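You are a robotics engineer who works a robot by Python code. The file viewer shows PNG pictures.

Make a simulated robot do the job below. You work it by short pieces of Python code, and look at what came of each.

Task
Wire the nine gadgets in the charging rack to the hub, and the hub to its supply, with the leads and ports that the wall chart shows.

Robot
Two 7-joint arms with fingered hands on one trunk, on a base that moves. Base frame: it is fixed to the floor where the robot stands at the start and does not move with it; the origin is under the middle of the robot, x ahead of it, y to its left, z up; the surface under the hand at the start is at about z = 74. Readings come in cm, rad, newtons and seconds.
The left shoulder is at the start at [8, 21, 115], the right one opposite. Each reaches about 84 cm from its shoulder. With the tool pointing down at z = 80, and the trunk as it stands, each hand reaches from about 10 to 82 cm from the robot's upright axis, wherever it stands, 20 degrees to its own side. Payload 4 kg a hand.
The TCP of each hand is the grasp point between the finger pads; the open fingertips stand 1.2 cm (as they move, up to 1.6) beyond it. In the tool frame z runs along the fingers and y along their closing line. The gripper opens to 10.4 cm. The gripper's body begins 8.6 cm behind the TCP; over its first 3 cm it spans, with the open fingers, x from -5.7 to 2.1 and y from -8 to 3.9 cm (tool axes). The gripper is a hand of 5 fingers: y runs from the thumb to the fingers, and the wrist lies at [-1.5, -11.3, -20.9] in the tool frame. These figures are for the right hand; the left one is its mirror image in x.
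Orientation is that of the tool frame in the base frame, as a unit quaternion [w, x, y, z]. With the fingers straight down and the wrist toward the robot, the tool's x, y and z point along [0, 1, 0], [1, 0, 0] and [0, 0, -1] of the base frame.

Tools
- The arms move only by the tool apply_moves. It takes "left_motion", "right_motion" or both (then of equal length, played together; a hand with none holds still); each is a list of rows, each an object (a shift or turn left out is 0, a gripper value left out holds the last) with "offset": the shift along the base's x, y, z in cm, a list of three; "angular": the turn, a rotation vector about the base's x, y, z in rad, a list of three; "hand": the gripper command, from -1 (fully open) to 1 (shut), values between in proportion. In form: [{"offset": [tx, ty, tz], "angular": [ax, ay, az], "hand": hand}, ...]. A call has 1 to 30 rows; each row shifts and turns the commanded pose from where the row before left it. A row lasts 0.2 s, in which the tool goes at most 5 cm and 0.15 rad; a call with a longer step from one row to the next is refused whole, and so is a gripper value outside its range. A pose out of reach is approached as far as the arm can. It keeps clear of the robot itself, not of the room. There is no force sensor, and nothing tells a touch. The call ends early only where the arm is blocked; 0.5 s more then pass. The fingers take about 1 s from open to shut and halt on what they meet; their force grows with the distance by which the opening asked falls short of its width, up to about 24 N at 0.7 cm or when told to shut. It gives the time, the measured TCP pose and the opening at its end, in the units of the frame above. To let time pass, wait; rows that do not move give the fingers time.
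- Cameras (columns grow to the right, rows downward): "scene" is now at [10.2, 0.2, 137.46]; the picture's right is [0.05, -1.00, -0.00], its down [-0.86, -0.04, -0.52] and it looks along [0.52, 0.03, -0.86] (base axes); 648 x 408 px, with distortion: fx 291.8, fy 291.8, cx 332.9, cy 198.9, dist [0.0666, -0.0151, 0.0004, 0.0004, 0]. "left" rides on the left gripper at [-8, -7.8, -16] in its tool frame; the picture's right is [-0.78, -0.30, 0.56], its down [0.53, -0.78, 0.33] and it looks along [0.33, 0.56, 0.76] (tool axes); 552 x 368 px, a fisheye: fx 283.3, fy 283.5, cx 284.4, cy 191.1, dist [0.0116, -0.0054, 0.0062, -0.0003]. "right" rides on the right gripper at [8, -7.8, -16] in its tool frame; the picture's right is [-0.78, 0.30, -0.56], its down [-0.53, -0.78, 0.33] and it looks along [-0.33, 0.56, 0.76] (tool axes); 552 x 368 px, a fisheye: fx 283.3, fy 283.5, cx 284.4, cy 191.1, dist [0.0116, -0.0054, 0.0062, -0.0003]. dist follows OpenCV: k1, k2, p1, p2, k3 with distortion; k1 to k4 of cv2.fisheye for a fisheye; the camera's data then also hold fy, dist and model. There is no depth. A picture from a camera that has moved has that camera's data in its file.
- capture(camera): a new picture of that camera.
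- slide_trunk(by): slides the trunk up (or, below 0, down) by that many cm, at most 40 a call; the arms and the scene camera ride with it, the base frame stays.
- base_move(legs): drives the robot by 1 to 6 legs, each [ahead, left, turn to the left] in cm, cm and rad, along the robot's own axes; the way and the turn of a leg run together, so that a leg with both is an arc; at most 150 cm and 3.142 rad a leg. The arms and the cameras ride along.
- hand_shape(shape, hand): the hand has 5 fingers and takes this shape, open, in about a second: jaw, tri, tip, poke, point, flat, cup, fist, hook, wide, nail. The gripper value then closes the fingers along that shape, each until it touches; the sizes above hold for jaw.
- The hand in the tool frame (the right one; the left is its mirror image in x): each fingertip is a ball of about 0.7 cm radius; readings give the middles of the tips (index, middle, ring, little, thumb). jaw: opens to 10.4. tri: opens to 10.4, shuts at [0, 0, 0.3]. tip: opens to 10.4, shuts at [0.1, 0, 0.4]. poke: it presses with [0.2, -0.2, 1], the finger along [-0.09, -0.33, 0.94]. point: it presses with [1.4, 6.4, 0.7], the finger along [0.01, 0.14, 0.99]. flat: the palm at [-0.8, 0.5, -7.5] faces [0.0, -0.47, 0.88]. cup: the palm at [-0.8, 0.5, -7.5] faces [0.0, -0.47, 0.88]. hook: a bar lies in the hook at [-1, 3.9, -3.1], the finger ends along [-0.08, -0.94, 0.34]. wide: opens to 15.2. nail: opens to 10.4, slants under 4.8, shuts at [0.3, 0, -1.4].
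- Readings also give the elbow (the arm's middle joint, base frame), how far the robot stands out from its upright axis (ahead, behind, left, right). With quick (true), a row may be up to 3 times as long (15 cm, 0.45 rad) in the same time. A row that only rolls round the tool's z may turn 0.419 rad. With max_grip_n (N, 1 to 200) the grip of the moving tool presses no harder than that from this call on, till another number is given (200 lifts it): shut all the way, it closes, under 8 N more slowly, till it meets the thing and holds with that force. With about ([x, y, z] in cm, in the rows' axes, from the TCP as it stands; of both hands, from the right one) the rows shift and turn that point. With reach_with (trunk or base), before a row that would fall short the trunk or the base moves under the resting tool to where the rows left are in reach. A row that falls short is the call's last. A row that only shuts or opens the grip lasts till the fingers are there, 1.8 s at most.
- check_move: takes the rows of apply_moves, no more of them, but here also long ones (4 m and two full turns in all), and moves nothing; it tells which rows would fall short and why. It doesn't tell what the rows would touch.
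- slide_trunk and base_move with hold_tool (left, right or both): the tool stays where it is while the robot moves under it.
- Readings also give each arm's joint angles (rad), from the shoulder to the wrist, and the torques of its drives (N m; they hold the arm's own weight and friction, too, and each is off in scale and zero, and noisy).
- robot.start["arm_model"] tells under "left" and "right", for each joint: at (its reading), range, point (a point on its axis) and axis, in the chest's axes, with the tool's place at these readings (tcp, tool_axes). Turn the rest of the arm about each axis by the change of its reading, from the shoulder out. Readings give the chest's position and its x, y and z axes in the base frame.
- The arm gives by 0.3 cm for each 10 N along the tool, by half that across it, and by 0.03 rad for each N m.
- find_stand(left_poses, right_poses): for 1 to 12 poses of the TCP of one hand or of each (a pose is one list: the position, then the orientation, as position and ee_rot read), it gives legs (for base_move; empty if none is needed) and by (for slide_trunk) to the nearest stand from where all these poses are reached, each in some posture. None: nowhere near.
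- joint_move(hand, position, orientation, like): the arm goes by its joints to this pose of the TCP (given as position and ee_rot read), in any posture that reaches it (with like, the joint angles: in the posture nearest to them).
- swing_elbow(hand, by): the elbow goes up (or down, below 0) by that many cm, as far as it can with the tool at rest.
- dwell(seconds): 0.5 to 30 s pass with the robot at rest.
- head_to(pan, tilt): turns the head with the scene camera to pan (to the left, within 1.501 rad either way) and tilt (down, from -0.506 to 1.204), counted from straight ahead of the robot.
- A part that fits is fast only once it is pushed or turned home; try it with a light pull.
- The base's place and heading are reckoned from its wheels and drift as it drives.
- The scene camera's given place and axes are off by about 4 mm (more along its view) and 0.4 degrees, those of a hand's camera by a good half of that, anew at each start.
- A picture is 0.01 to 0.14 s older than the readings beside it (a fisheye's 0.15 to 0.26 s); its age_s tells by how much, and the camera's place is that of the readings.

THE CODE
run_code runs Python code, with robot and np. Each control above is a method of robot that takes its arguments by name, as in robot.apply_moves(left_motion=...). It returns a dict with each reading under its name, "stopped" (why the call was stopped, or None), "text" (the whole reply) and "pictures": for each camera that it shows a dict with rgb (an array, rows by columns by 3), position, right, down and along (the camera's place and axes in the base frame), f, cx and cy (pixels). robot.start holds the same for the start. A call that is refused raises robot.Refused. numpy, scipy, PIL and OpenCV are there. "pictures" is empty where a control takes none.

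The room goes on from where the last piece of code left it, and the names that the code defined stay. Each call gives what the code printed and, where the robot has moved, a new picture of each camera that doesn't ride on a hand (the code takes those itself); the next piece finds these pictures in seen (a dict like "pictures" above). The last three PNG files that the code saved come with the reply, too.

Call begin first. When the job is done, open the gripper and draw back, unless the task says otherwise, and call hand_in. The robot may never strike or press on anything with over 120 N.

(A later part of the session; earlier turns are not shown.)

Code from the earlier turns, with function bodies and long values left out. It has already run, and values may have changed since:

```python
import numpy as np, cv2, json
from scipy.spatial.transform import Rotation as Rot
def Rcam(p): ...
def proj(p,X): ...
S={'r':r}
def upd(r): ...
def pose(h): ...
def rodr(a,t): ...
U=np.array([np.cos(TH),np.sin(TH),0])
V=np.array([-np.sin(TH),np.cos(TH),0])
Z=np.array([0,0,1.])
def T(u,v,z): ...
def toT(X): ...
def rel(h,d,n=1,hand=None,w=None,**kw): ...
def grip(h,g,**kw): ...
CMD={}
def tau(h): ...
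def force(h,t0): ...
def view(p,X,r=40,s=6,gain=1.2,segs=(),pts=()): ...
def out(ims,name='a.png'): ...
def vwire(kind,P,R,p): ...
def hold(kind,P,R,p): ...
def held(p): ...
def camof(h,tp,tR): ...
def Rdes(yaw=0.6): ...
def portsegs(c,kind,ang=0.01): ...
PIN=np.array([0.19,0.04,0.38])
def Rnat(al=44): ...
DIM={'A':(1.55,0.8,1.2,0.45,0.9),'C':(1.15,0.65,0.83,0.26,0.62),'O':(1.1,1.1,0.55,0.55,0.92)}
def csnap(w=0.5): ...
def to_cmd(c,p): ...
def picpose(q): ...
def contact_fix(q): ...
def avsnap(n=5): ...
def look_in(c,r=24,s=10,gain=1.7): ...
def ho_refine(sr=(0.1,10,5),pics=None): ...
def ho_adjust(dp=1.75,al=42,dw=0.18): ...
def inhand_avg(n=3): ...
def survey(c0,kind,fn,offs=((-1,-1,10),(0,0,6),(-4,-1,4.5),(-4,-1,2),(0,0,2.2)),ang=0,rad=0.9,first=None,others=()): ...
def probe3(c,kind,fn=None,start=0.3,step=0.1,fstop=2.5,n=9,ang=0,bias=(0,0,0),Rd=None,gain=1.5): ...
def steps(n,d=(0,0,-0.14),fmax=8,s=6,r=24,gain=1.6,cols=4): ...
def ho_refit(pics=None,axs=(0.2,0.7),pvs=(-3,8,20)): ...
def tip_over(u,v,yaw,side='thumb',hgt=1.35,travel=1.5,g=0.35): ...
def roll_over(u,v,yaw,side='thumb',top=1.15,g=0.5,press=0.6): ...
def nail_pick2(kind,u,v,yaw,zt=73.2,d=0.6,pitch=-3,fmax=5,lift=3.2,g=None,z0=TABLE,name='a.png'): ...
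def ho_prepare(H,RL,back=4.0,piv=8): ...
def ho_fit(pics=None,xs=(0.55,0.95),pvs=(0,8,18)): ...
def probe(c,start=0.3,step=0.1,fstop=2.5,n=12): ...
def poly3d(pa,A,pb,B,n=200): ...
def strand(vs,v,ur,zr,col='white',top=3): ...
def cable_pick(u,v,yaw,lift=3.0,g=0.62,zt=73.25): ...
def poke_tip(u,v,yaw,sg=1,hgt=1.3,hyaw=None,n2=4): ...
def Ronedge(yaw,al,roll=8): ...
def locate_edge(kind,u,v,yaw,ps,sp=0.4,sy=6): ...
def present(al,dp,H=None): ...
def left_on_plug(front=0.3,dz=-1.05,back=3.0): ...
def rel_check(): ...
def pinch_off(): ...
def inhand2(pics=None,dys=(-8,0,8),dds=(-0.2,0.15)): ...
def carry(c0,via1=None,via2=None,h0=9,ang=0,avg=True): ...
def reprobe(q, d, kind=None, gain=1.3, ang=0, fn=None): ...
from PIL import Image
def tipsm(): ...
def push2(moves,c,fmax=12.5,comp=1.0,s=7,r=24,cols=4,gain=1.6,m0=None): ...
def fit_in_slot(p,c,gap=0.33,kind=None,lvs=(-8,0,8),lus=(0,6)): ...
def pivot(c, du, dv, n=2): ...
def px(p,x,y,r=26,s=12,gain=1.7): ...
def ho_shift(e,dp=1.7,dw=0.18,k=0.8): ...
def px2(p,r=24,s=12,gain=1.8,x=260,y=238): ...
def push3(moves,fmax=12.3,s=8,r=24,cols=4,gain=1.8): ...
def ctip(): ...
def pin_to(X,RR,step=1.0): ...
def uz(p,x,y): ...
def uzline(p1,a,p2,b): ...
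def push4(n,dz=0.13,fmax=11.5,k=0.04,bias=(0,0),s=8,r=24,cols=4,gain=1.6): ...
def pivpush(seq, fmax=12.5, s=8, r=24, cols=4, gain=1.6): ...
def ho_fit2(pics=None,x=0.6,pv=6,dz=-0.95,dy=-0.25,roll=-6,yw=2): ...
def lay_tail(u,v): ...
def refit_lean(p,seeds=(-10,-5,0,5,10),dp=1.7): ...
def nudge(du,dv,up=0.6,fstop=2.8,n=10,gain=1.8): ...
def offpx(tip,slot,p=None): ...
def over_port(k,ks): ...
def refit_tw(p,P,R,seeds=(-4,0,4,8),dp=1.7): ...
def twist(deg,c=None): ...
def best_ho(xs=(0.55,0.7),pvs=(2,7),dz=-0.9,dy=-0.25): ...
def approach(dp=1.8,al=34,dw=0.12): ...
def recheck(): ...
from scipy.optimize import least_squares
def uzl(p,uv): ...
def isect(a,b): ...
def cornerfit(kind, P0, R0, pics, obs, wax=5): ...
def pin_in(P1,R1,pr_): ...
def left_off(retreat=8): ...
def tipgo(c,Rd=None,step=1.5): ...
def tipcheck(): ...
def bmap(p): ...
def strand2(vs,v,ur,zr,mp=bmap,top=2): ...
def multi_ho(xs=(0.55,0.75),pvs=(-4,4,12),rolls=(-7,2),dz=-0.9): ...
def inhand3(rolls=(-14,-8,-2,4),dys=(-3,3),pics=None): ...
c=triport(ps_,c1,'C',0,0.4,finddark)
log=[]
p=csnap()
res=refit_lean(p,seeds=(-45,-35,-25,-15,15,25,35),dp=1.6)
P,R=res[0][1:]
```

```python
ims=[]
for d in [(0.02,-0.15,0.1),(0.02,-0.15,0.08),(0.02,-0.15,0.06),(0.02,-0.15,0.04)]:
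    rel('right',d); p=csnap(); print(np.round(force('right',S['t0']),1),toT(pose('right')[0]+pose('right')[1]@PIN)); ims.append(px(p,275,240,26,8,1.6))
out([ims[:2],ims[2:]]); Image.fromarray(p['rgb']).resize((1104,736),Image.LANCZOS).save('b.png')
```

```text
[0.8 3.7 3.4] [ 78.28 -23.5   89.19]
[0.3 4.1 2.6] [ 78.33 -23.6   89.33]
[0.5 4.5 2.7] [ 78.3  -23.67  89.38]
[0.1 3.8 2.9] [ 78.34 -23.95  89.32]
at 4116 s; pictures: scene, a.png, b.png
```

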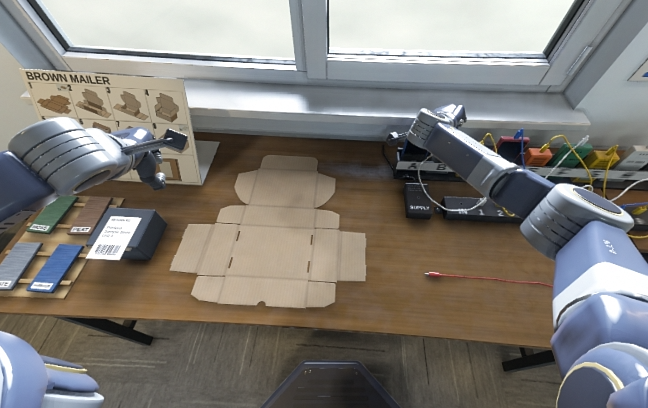

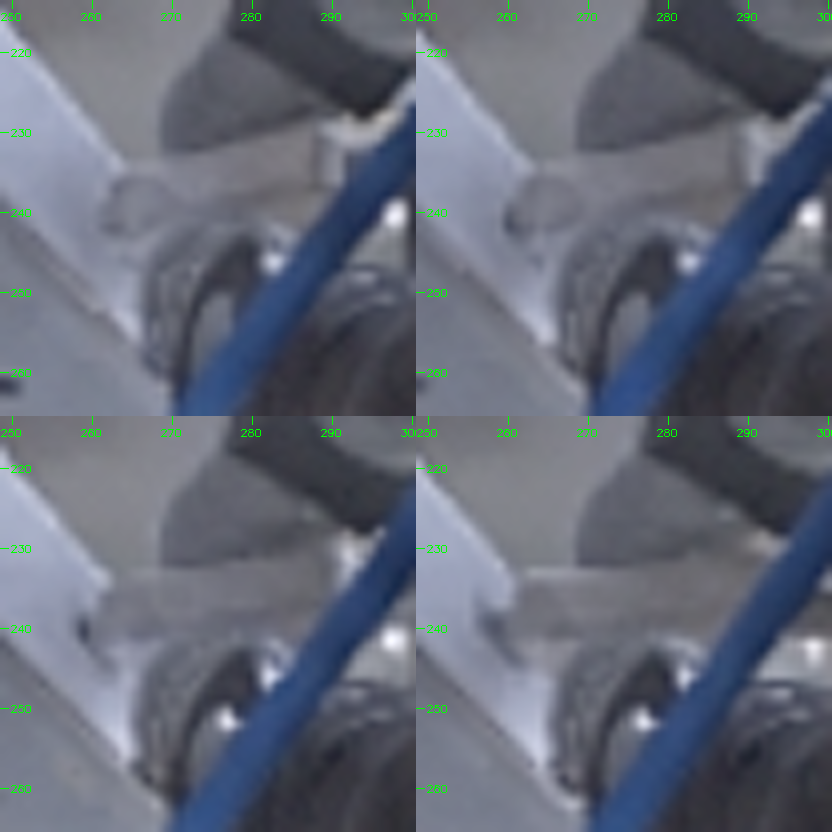

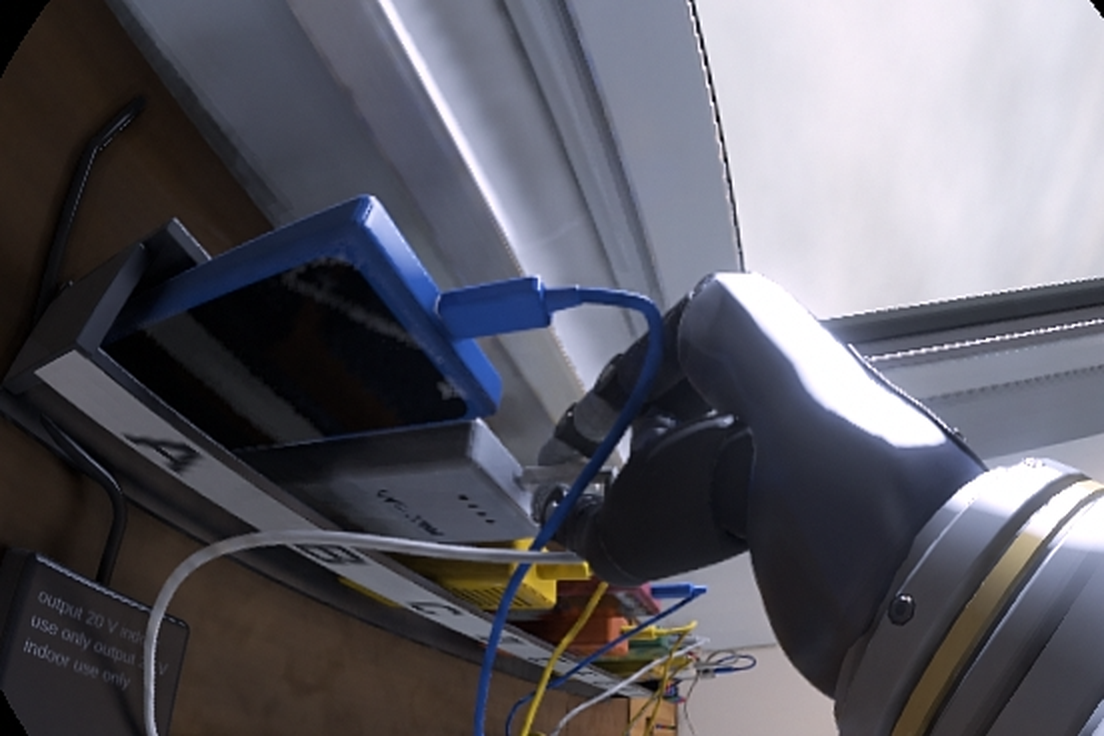

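```python
print(grip('right',1.0,max_grip_n=11),S['r']['right_fingertips'][0],S['r']['right_fingertips'][4]); p=csnap(); print(force('right',S['t0']))
hold('C',T(78.45,-24.0,88.5),Rdes(-1.5),p)
push3([(0.03,0.0,-0.1),(0,0,-0.1),(0,0,-0.1),(0,0,-0.1)],fmax=10.5,gain=1.5)
```

```text
0.22 [0.11, 0.75, 0.37] [-0.09, -0.93, 0.19]
[-0.54  3.97  3.43]
[[-0.6 -0.  -0.3  0.1]
 [ 3.8  3.6  3.8  4.5]
 [ 4.1  5.6  5.7  7.3]] thumb [-0.09, -0.93, 0.19] idx [0.11, 0.75, 0.37]
at 4120 s; pictures: scene, a.png
```

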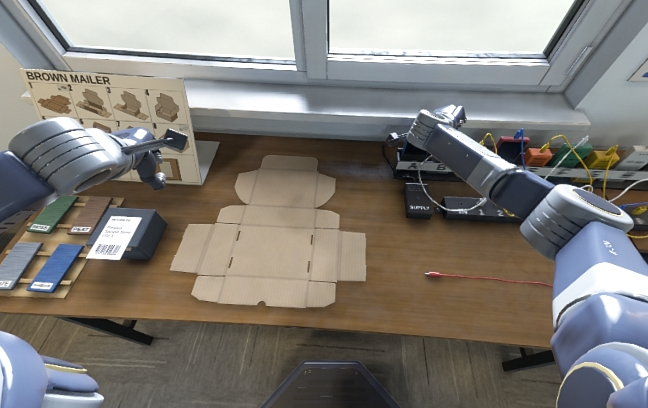

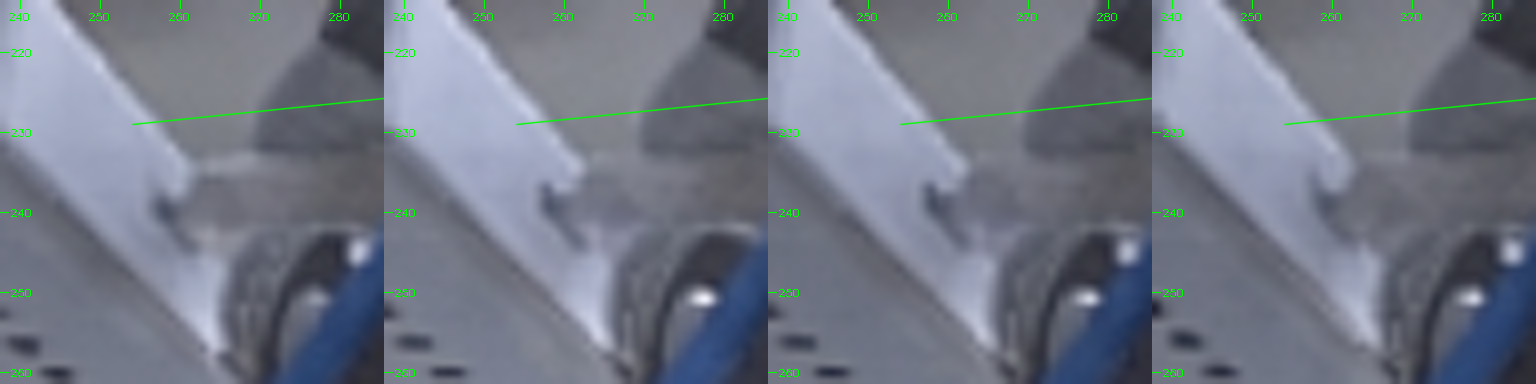

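```python
log=[]
for i in range(6):
    rel('right',(0,0.03,0.12)); upd(robot.dwell(seconds=0.5)); f=force('right',S['t0']); log.append(np.round(f,1))
    if f[2]<1.8: break
print(log); a=csnap()
grip('right',0.62,max_grip_n=200); p=csnap(); print(force('right',S['t0']),S['r']['right_opening'],toT(pose('right')[0]+pose('right')[1]@PIN)); out([px(a,278,240,36,9,1.6),px(p,278,240,36,9,1.6)])
```

```text
[array([0.8, 3.5, 5. ]), array([0.3, 3.5, 2.8]), array([-0.4,  3.4,  2.5]), array([-0.1,  2.5,  0.3])]
[0.44 0.33 0.09] 2.01 [ 78.36 -24.04  89.41]
at 4127 s; pictures: scene, a.png
```

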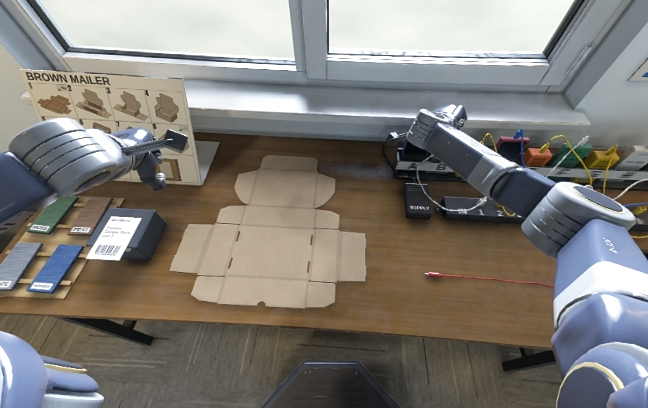

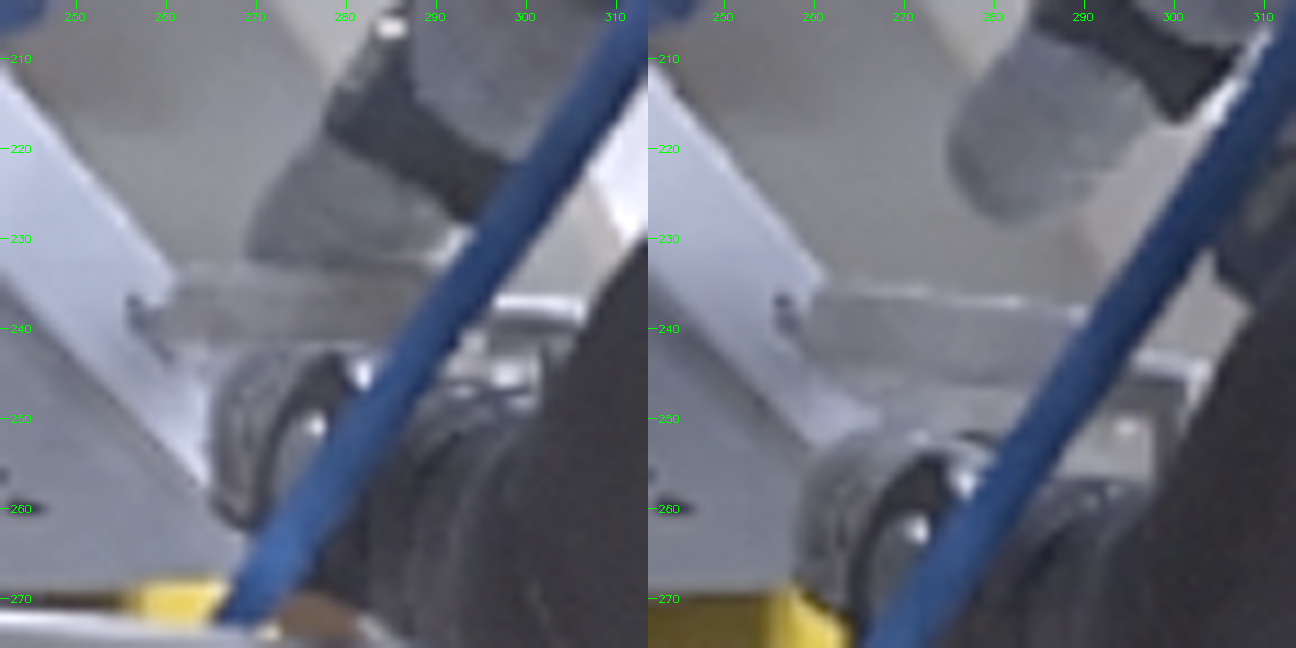

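```python
S['al']=33; RR=Rdes(-1.5)@Rnat(33).T; print('turn',np.degrees(toT(Rot.from_matrix(RR@CMD['right'][1].T).as_rotvec())))
p0=p; pin_to((78.25,-24.0,90.15),RR,step=0.3); p=csnap()
res=fit_in_slot(p,c,gap=0.3,lvs=(-10,0,10),lus=(-12,-5))
P,R=res[0][1:]; out([view(p,P+Z,30,10,1.6,segs=[(vwire('C',P,R,p),(255,0,255)),(portsegs(c,'C',0),(0,255,0))]),view(p,P+Z,30,10,1.6)])
print(toT(pose('right')[0]+pose('right')[1]@PIN))
```

```text
turn [4.11 8.   0.87]
-10 -12 12.5 [-0.09 -0.08  0.34] up [-0.21 -0.15  0.97] w [0.02 0.99 0.16]
-10 -5 12.2 [-0.1  -0.08  0.31] up [-0.18 -0.18  0.97] w [0.02 0.98 0.19]
0 -12 13.8 [-0.11  0.01  0.26] up [-0.24  0.02  0.97] w [ 0.04  1.   -0.01]
0 -5 13.1 [-0.12  0.    0.23] up [-0.22  0.01  0.98] w [ 0.02  1.   -0.  ]
10 -12 13.3 [-0.12  0.03  0.32] up [-0.28  0.15  0.95] w [ 0.03  0.99 -0.15]
10 -5 12.3 [-0.14  0.02  0.27] up [-0.24  0.14  0.96] w [ 0.03  0.99 -0.13]
[ 78.15 -23.94  90.12]
at 4129 s; pictures: scene, a.png
```

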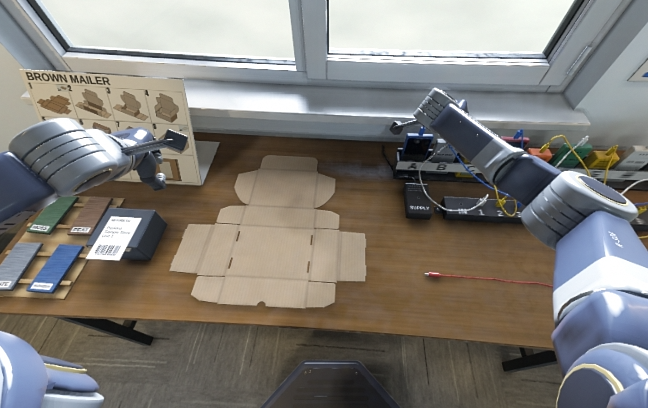

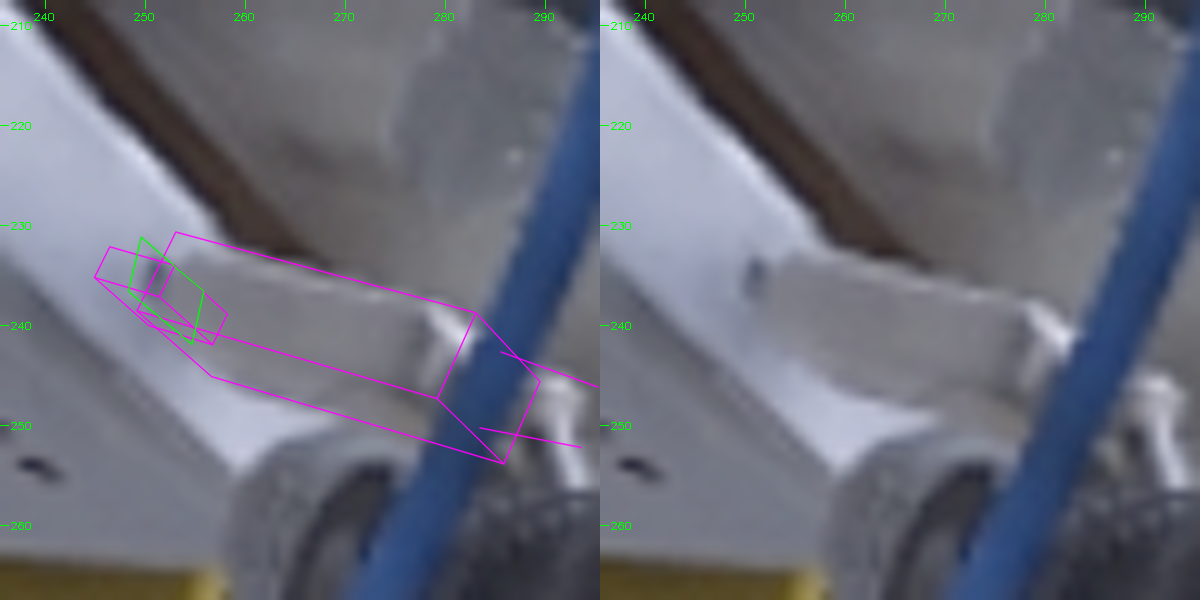

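```python
def slotfit(p,obs,c,kind='C',gap0=0.3):
    w,t=DIM[kind][:2]
    def mk(x):
        R=rodr(U,np.radians(-x[0]))@rodr(V,np.radians(x[1]))@Rdes(-1.5+x[2]); return T(c[0]+x[4],c[1]+x[5],c[2])-x[3]*R[:,0],R
    def f(x):
        P,R=mk(x); r=[]
        for (a,sy,sz),uv in obs: r+=list(proj(p,P+R@np.array([a,sy*w/2,sz*t/2]))[0]-uv)
        return r+[x[2]/5,(x[3]-gap0)/0.15,x[4]/0.08,x[5]/0.08]
    s=least_squares(f,[0,0,0,gap0,0,0]); print('lean v,u, twist, gap, du, dv',s.x,'res',np.round(s.fun,1)); return mk(s.x)
print(toT(Rdes(0)[:,2]))
P,R=slotfit(p,[((0,1,1),(254,232)),((-2.6,1,1),(279.3,237.3)),((-2.6,1,-1),(276.5,246.7)),((0,1,-1),(251.3,240.3))],c)
out([view(p,P+Z,30,10,1.6,segs=[(vwire('C',P,R,p),(255,0,255)),(portsegs(c,'C',0),(0,255,0))])]); print(toT(P-1.7*R[:,0]),toT(P))
```

```text
[ 1.  0. -0.]
lean v,u, twist, gap, du, dv [ 12.83 -14.94   3.07   0.52  -0.04  -0.07] res [-0.3 -0.4  0.6  0.1 -0.2 -0.1 -1.  -0.4  0.6  1.5 -0.5 -0.9]
[ 77.86 -23.59  90.26] [ 78.29 -23.96  88.66]
at 4129 s; pictures: a.png
```

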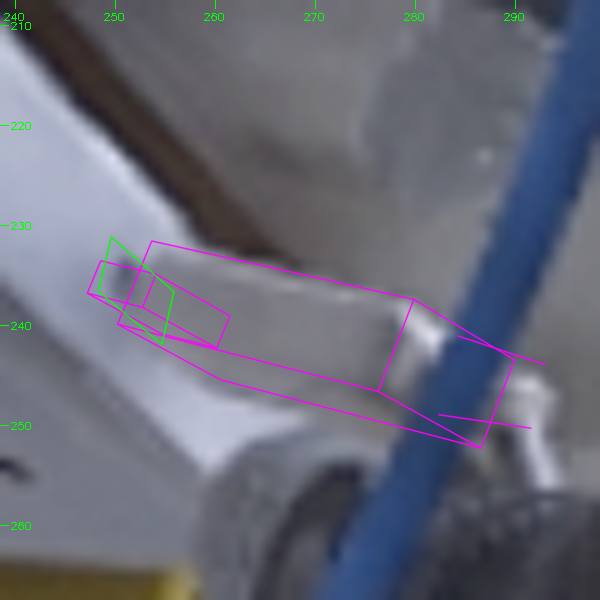

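```python
RR2=rodr(U,np.radians(-6))@RR
pin_to((78.2,-23.62,90.2),RR2,step=0.2); a=csnap(); S['t0']=tau('right'); print(toT(pose('right')[0]+pose('right')[1]@PIN))
out([px(a,270,240,32,12,1.6)])
```

```text
[ 78.23 -23.54  90.  ]
at 4130 s; pictures: scene, a.png
```

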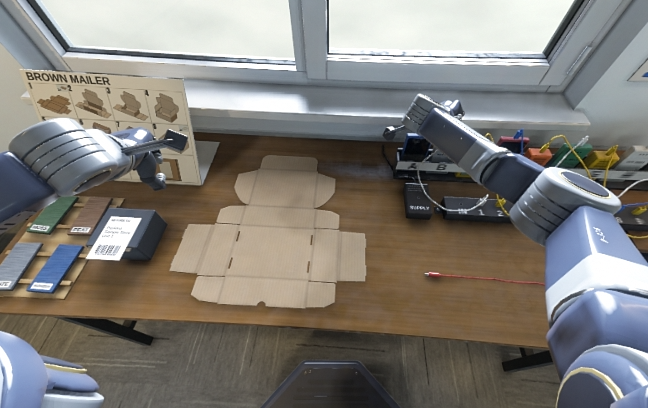

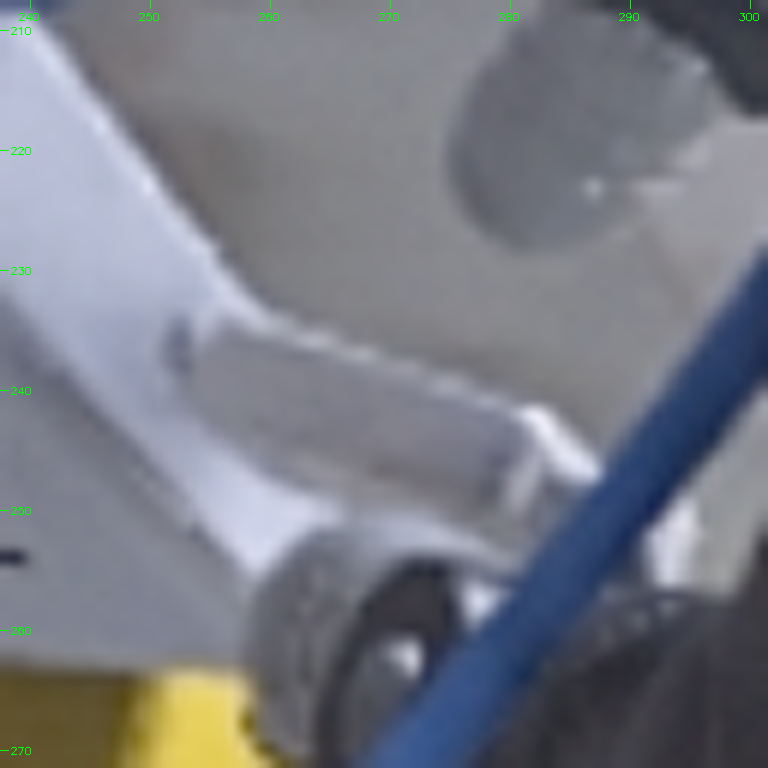

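```python
print(grip('right',1.0,max_grip_n=9),S['r']['right_fingertips'][0],S['r']['right_fingertips'][4]); p=csnap(); print(force('right',S['t0']))
out([px(p,270,240,32,12,1.6)])
```

```text
0.01 [0.13, 0.7, 0.52] [0.07, -0.96, 0.42]
[1.25 0.91 1.84]
at 4132 s; pictures: scene, a.png
```

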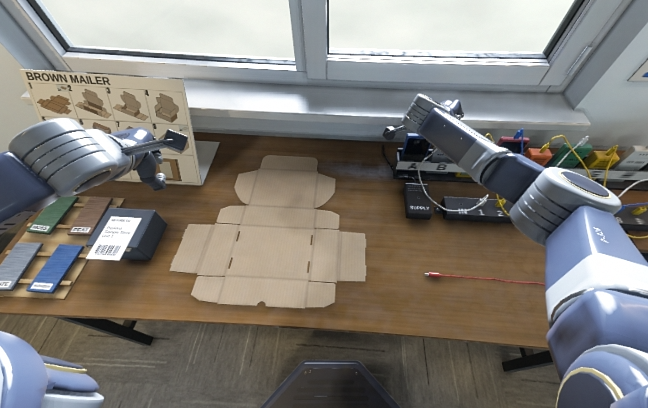

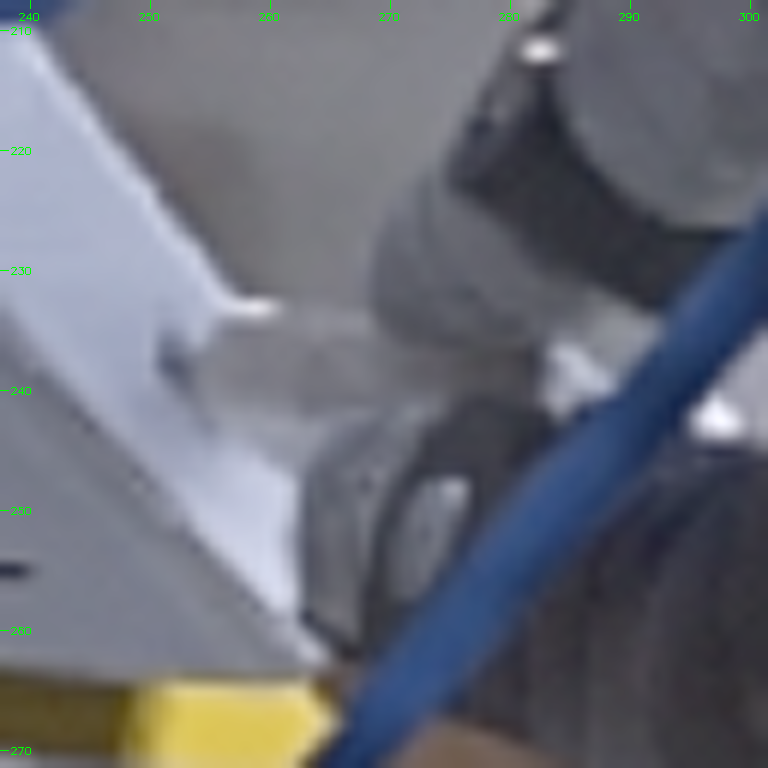

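```python
grip('right',0.68,max_grip_n=200); print(S['r']['right_opening'])
pin_to((78.3,-24.08,90.1),rodr(U,np.radians(-2))@RR,step=0.15); a=csnap(); S['t0']=tau('right'); print(toT(pose('right')[0]+pose('right')[1]@PIN))
print(grip('right',1.0,max_grip_n=9),S['r']['right_fingertips'][0],S['r']['right_fingertips'][4]); p=csnap(); print(force('right',S['t0']))
out([px(a,270,240,32,10,1.6),px(p,270,240,32,10,1.6)])
```

```text
1.96
[ 78.27 -24.04  90.13]
0.0 [0.07, 0.88, 0.56] [-0.06, -0.78, 0.22]
[ 0.84 -0.17  0.95]
at 4137 s; pictures: scene, a.png
```

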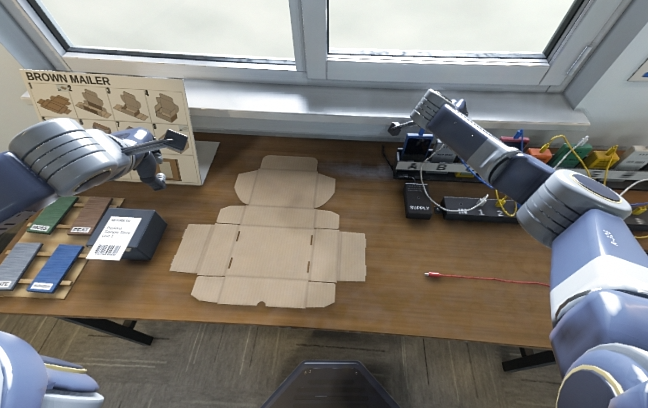

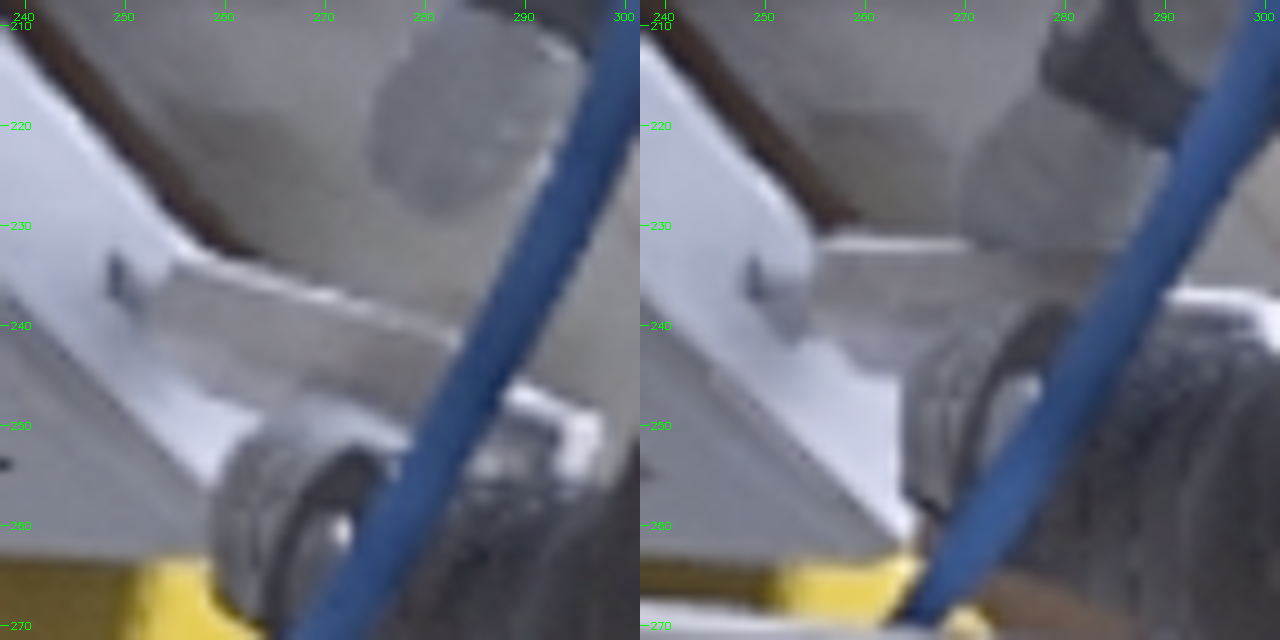

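```python
rel('right',(0,0,0.8),3); print(force('right',S['t0'])); rel('right',(0,0,2.4),3); p=csnap()
c_=camof('right',np.zeros(3),np.eye(3)); tR=Rcam(p)@Rcam(c_).T; tp=p['position']-tR@c_['position']; R0=tR@Rnat(33); S['dp']=1.7
hold('C',tp+tR@PIN+1.7*R0[:,0]-0.15*R0[:,1],R0,p)
res=refit_lean(p,seeds=(-15,-10,-5,0,5,10,15)); P,R=res[0][1:]
out([view(p,P+Z,30,10,1.6,segs=[(vwire('C',P,R,p),(255,0,255))]),view(p,P+Z,30,10,1.6)]); print(S['r']['right_fingertips'][0],S['r']['right_fingertips'][4])
```

```text
[-0.84  0.21  0.42]
-15 11.3 up [-0.04  0.29  0.96] w [ 0.02  0.96 -0.28] tip shift [ 0.08 -0.57  0.13]
-10 12.7 up [-0.06  0.19  0.98] w [ 0.02  0.98 -0.19] tip shift [ 0.17 -0.36  0.01]
-5 12.8 up [-0.04  0.1   0.99] w [ 0.02  0.99 -0.1 ] tip shift [ 0.1  -0.15  0.05]
0 13.0 up [-0.03  0.05  1.  ] w [ 0.02  1.   -0.05] tip shift [ 0.07 -0.03  0.07]
5 12.7 up [ 0.03 -0.01  1.  ] w [0.01 1.   0.01] tip shift [-0.01  0.1   0.11]
10 11.4 up [-0.  -0.1  1. ] w [0.01 0.99 0.1 ] tip shift [-0.02  0.29  0.14]
15 10.4 up [-0.03 -0.23  0.97] w [0.02 0.97 0.23] tip shift [0.01 0.58 0.2 ]
[0.23, 0.88, 0.52] [-0.1, -0.82, 0.31]
at 4140 s; pictures: scene, a.png
```

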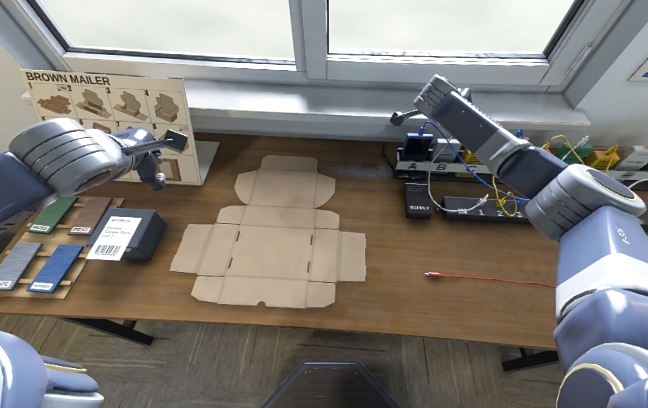

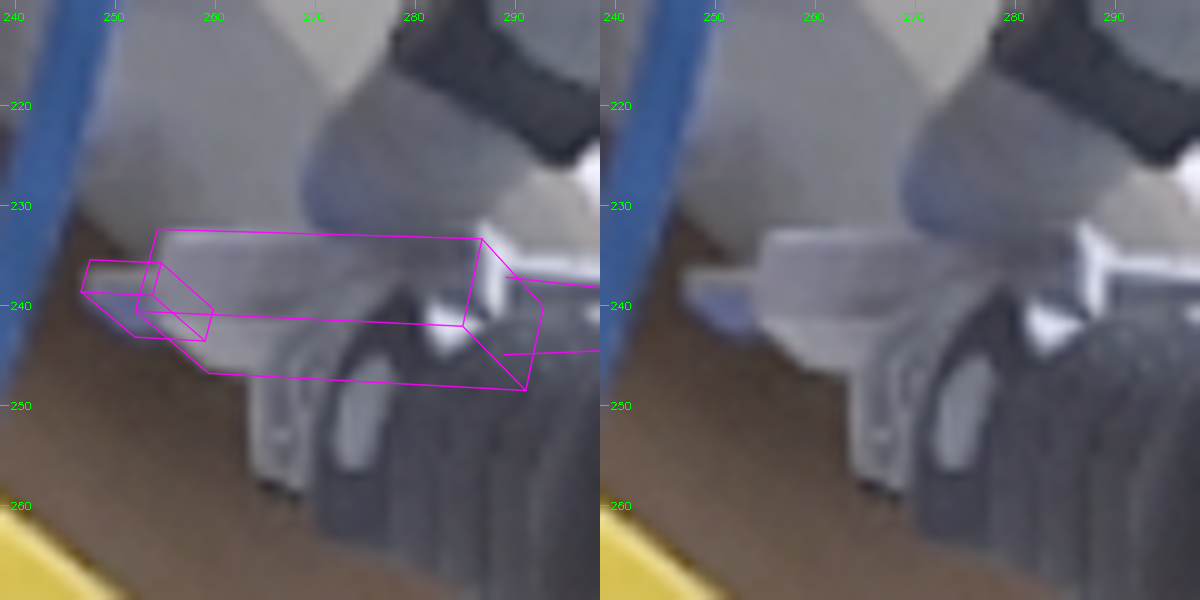

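```python
def handfit(p,obs,kind='C',off=0.3,sig=0.08):
    w,t=DIM[kind][:2]; P0,R0=held(p); c_=camof('right',np.zeros(3),np.eye(3)); tR=Rcam(p)@Rcam(c_).T; tp=p['position']-tR@c_['position']; pin=tp+tR@PIN
    def mk(x): return P0+x[:3],R0@Rot.from_rotvec(x[3:]).as_matrix()
    def f(x):
        P,R=mk(x); r=[]
        for X,uv in obs: r+=list(proj(p,P+R@np.array(X))[0]-uv)
        return r+[(((pin-P)@R)[1]-off)/sig*0.4]
    s=least_squares(f,np.zeros(6)); P,R=mk(s.x); print('up',toT(-R[:,0]),'w',toT(R[:,1]),'pin',(pin-P)@R,'res',np.round(s.fun,1)); return P,R
w,t,mw,mt,ml=DIM['C']
obs=[((0,w/2,t/2),(254.9,232.3)),((-2.6,w/2,t/2),(286.7,232.2)),((0,w/2,-t/2),(253.4,240.8)),((0,-w/2,-t/2),(260.3,246.6)),((ml,mw/2,mt/2),(247.3,236.0)),((ml,mw/2,-mt/2),(246.7,239.2)),((ml,-mw/2,-mt/2),(252.2,243.8))]
P,R=handfit(p,obs)
out([view(p,P+Z,30,10,1.6,segs=[(vwire('C',P,R,p),(255,0,255))])])
```

```text
up [0.02 0.04 1.  ] w [ 0.    1.   -0.04] pin [-1.69  0.31 -0.13] res [-0.4  0.3  0.4 -0.2 -0.7  0.  -0.3  0.1  0.5 -0.   0.4  0.   0.2 -0.3  0. ]
at 4140 s; pictures: a.png
```

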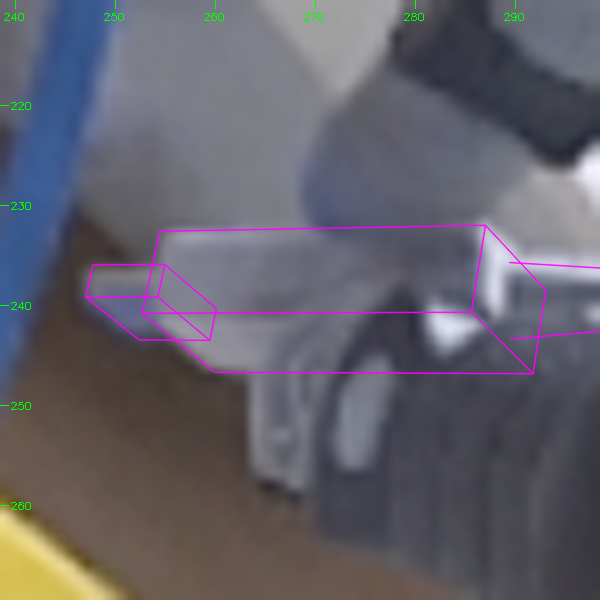

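```python
hold('C',P,R,p); RdB=rodr(U,np.radians(2.5))@Rdes(-1.5); print(toT(-RdB[:,0]))
q=probe3(c,'C',Rd=RdB,gain=1.3); print(q)
```

```text
[ 0.   -0.04  1.  ]
pic-CMD sd [0.08 0.02 0.03] local [ 0.   -0.03  0.  ] 102 tilt [ 0.02  0.05 -1.  ]
[[ 0.2   0.1   0.   -0.1  -0.2  -0.3 ]
 [ 0.09  0.47  0.49  0.42  1.24  3.01]]
[ 78.53 -24.08  88.31]
at 4154 s; pictures: scene, a.png
```

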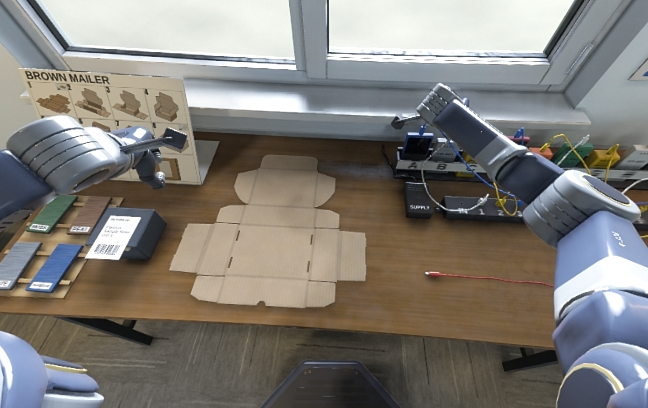

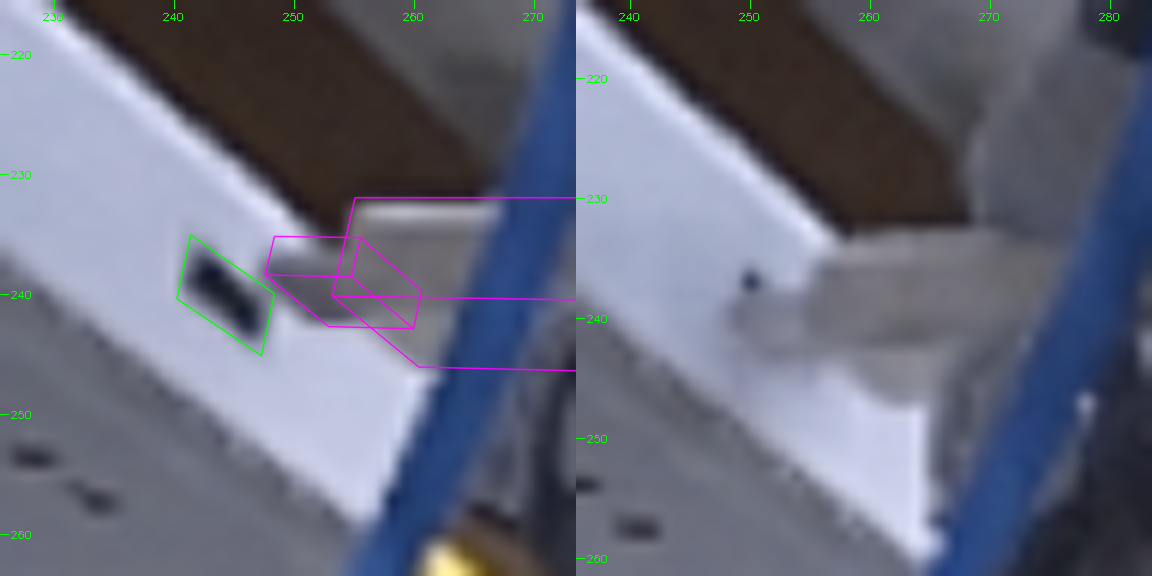

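```python
d=offpx((251.5,240.7),(252.1,239.7))
nudge(0.1,-0.05,up=0.6,gain=1.3)
```

```text
slot-tip [ 0.1  -0.05  0.  ]
[[ 0.35  0.25  0.15  0.05 -0.05 -0.15]
 [ 0.19  0.46  0.61  0.21  1.57  3.32]] [-0.33  0.64  3.32]
at 4162 s; pictures: scene, a.png
```

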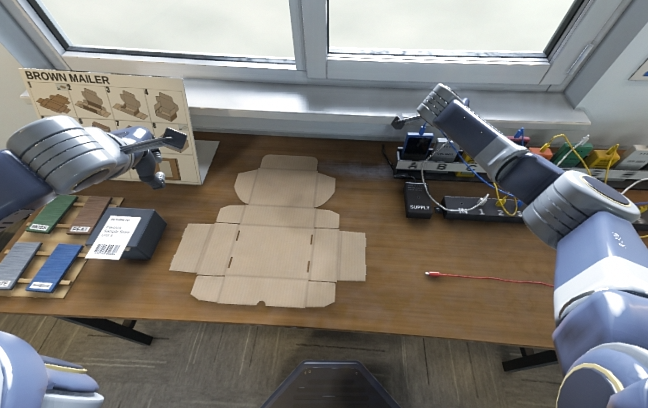

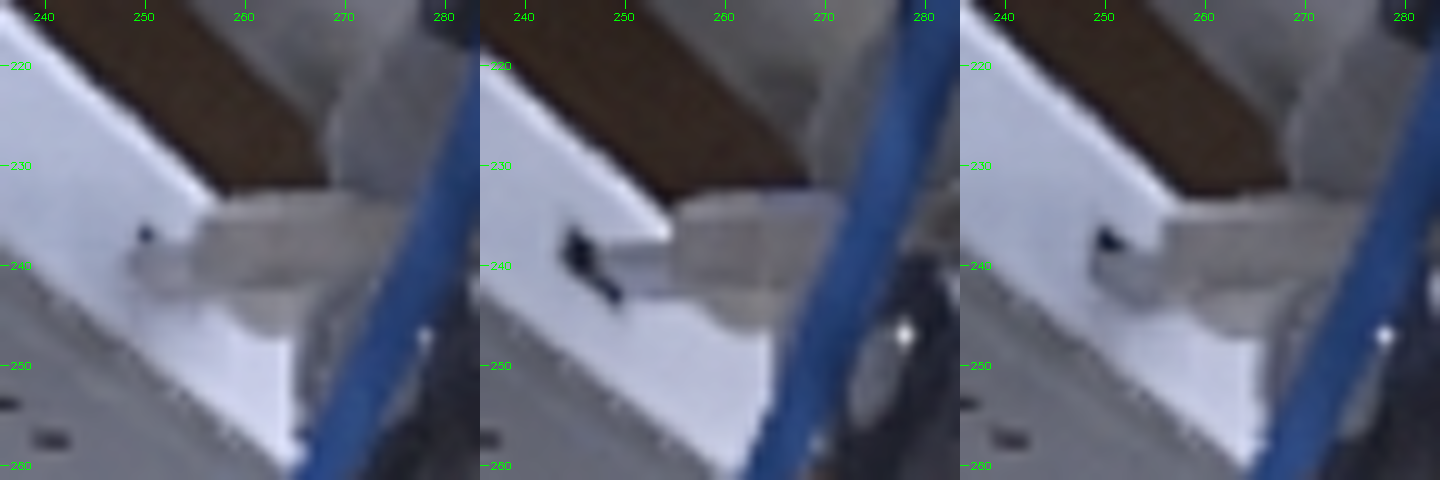

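```python
rel('right',(0,0,0.45)); twist(-3); nudge(0.08,0.03,up=0.25,gain=1.3,n=7)
```

```text
[[ 0.   -0.1  -0.2  -0.3  -0.4  -0.5  -0.6 ]
 [ 0.21  0.24  0.15  0.5   0.46  2.79  3.61]] [-0.16  0.08  3.61]
at 4172 s; pictures: scene, a.png
```

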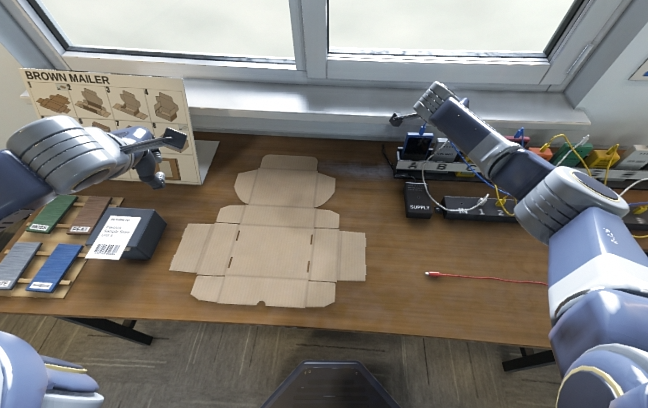

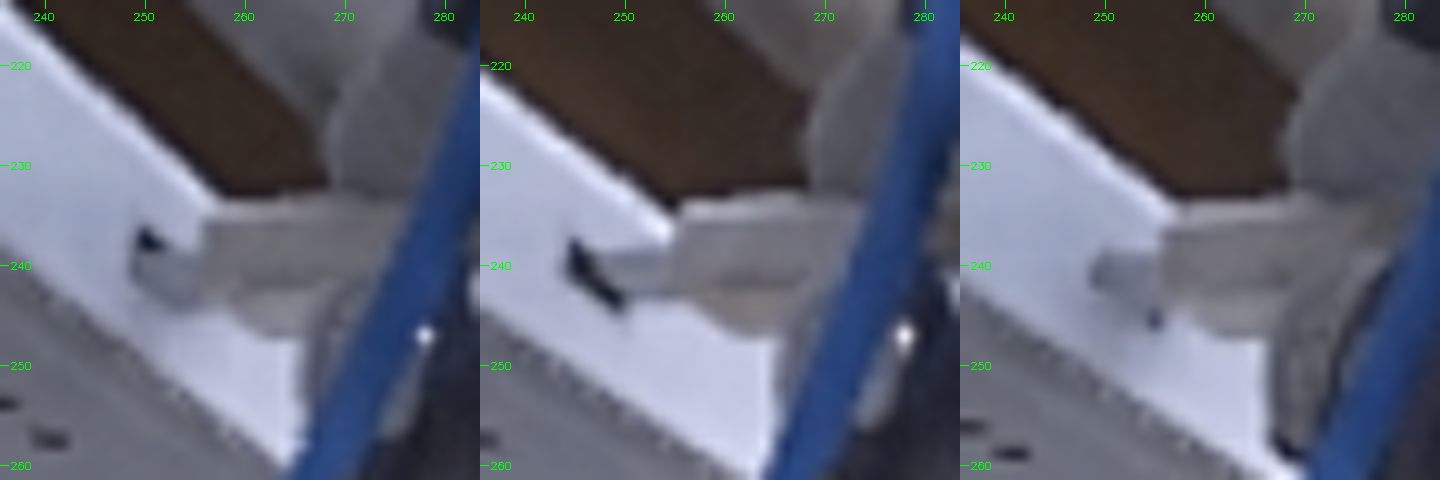

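```python
d=offpx((251.7,241.7),(252.7,242.4))
nudge(0.0,-0.14,up=0.6,gain=1.3)
```

```text
slot-tip [-0.01 -0.15  0.  ]
[[0.35 0.25 0.15 0.05]
 [0.18 0.1  1.57 3.32]] [1.11 0.04 3.32]
at 4178 s; pictures: scene, a.png
```

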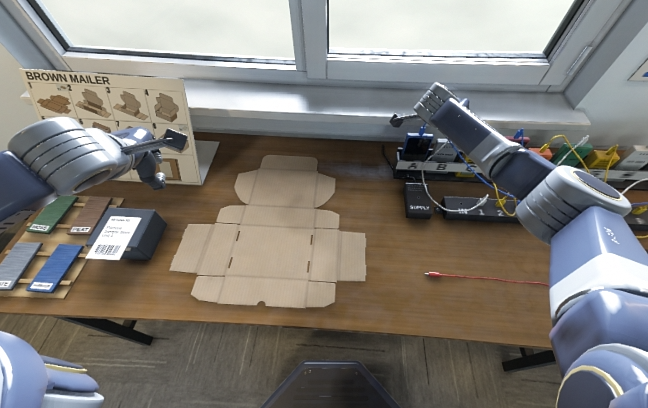

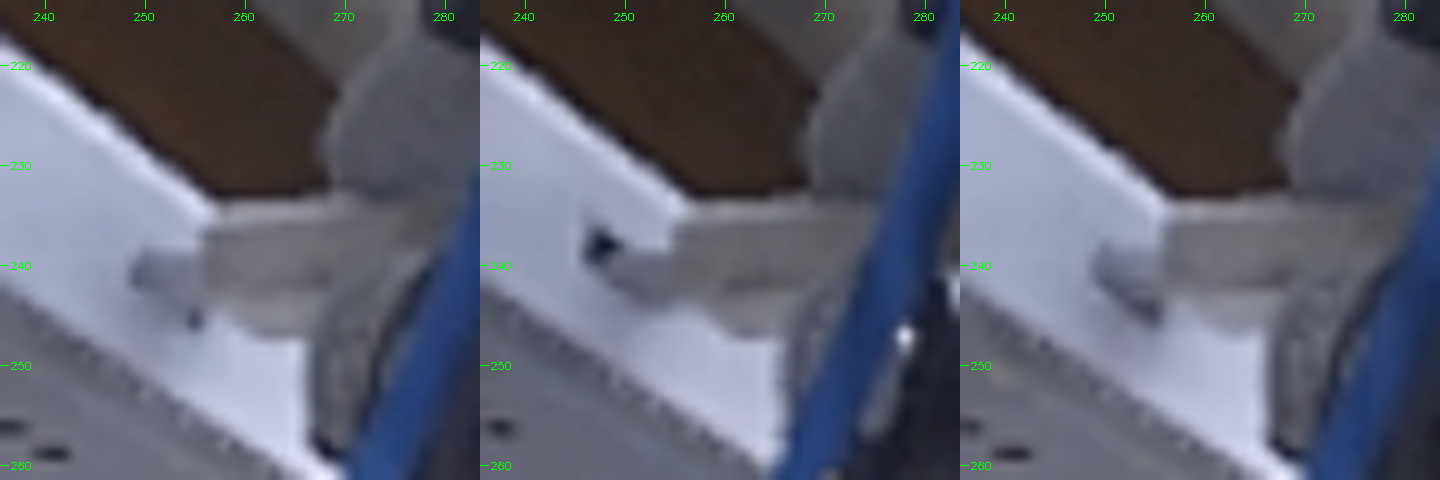

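```python
push3([(0,0,-0.1)]*4,fmax=7.5,gain=1.3)
```

```text
[[ 0.6  0.6  0.9  0.9]
 [ 0.3 -0.2 -0.1 -0.5]
 [ 3.1  4.4  4.4  5.8]] thumb [-0.28, -0.66, 0.28] idx [0.14, 0.89, 0.39]
at 4182 s; pictures: scene, a.png
```

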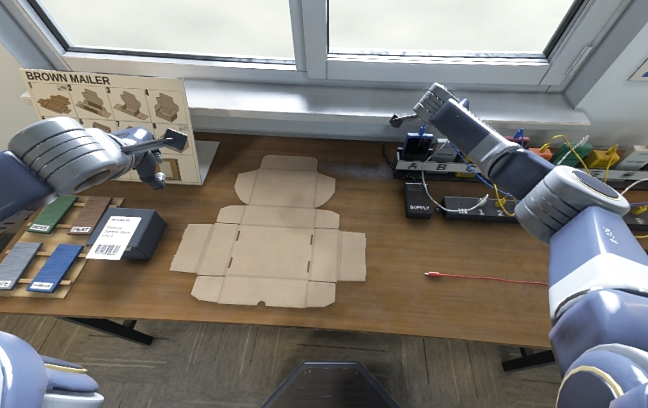

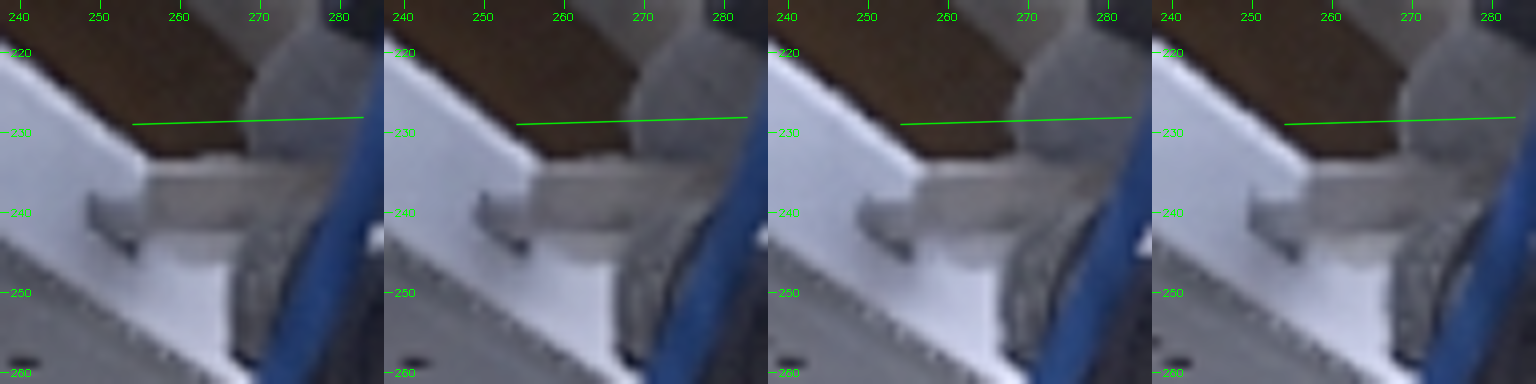

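```python
push3([(0,0,-0.1)]*3,fmax=8.5,gain=1.4,s=10,r=26,cols=3)
```

```text
[[ 1.4  1.5  0.9]
 [-0.5 -0.8  0. ]
 [ 7.1  6.7  8.9]] thumb [-0.41, -0.74, 0.31] idx [0.21, 0.86, 0.55]
at 4184 s; pictures: scene, a.png
```

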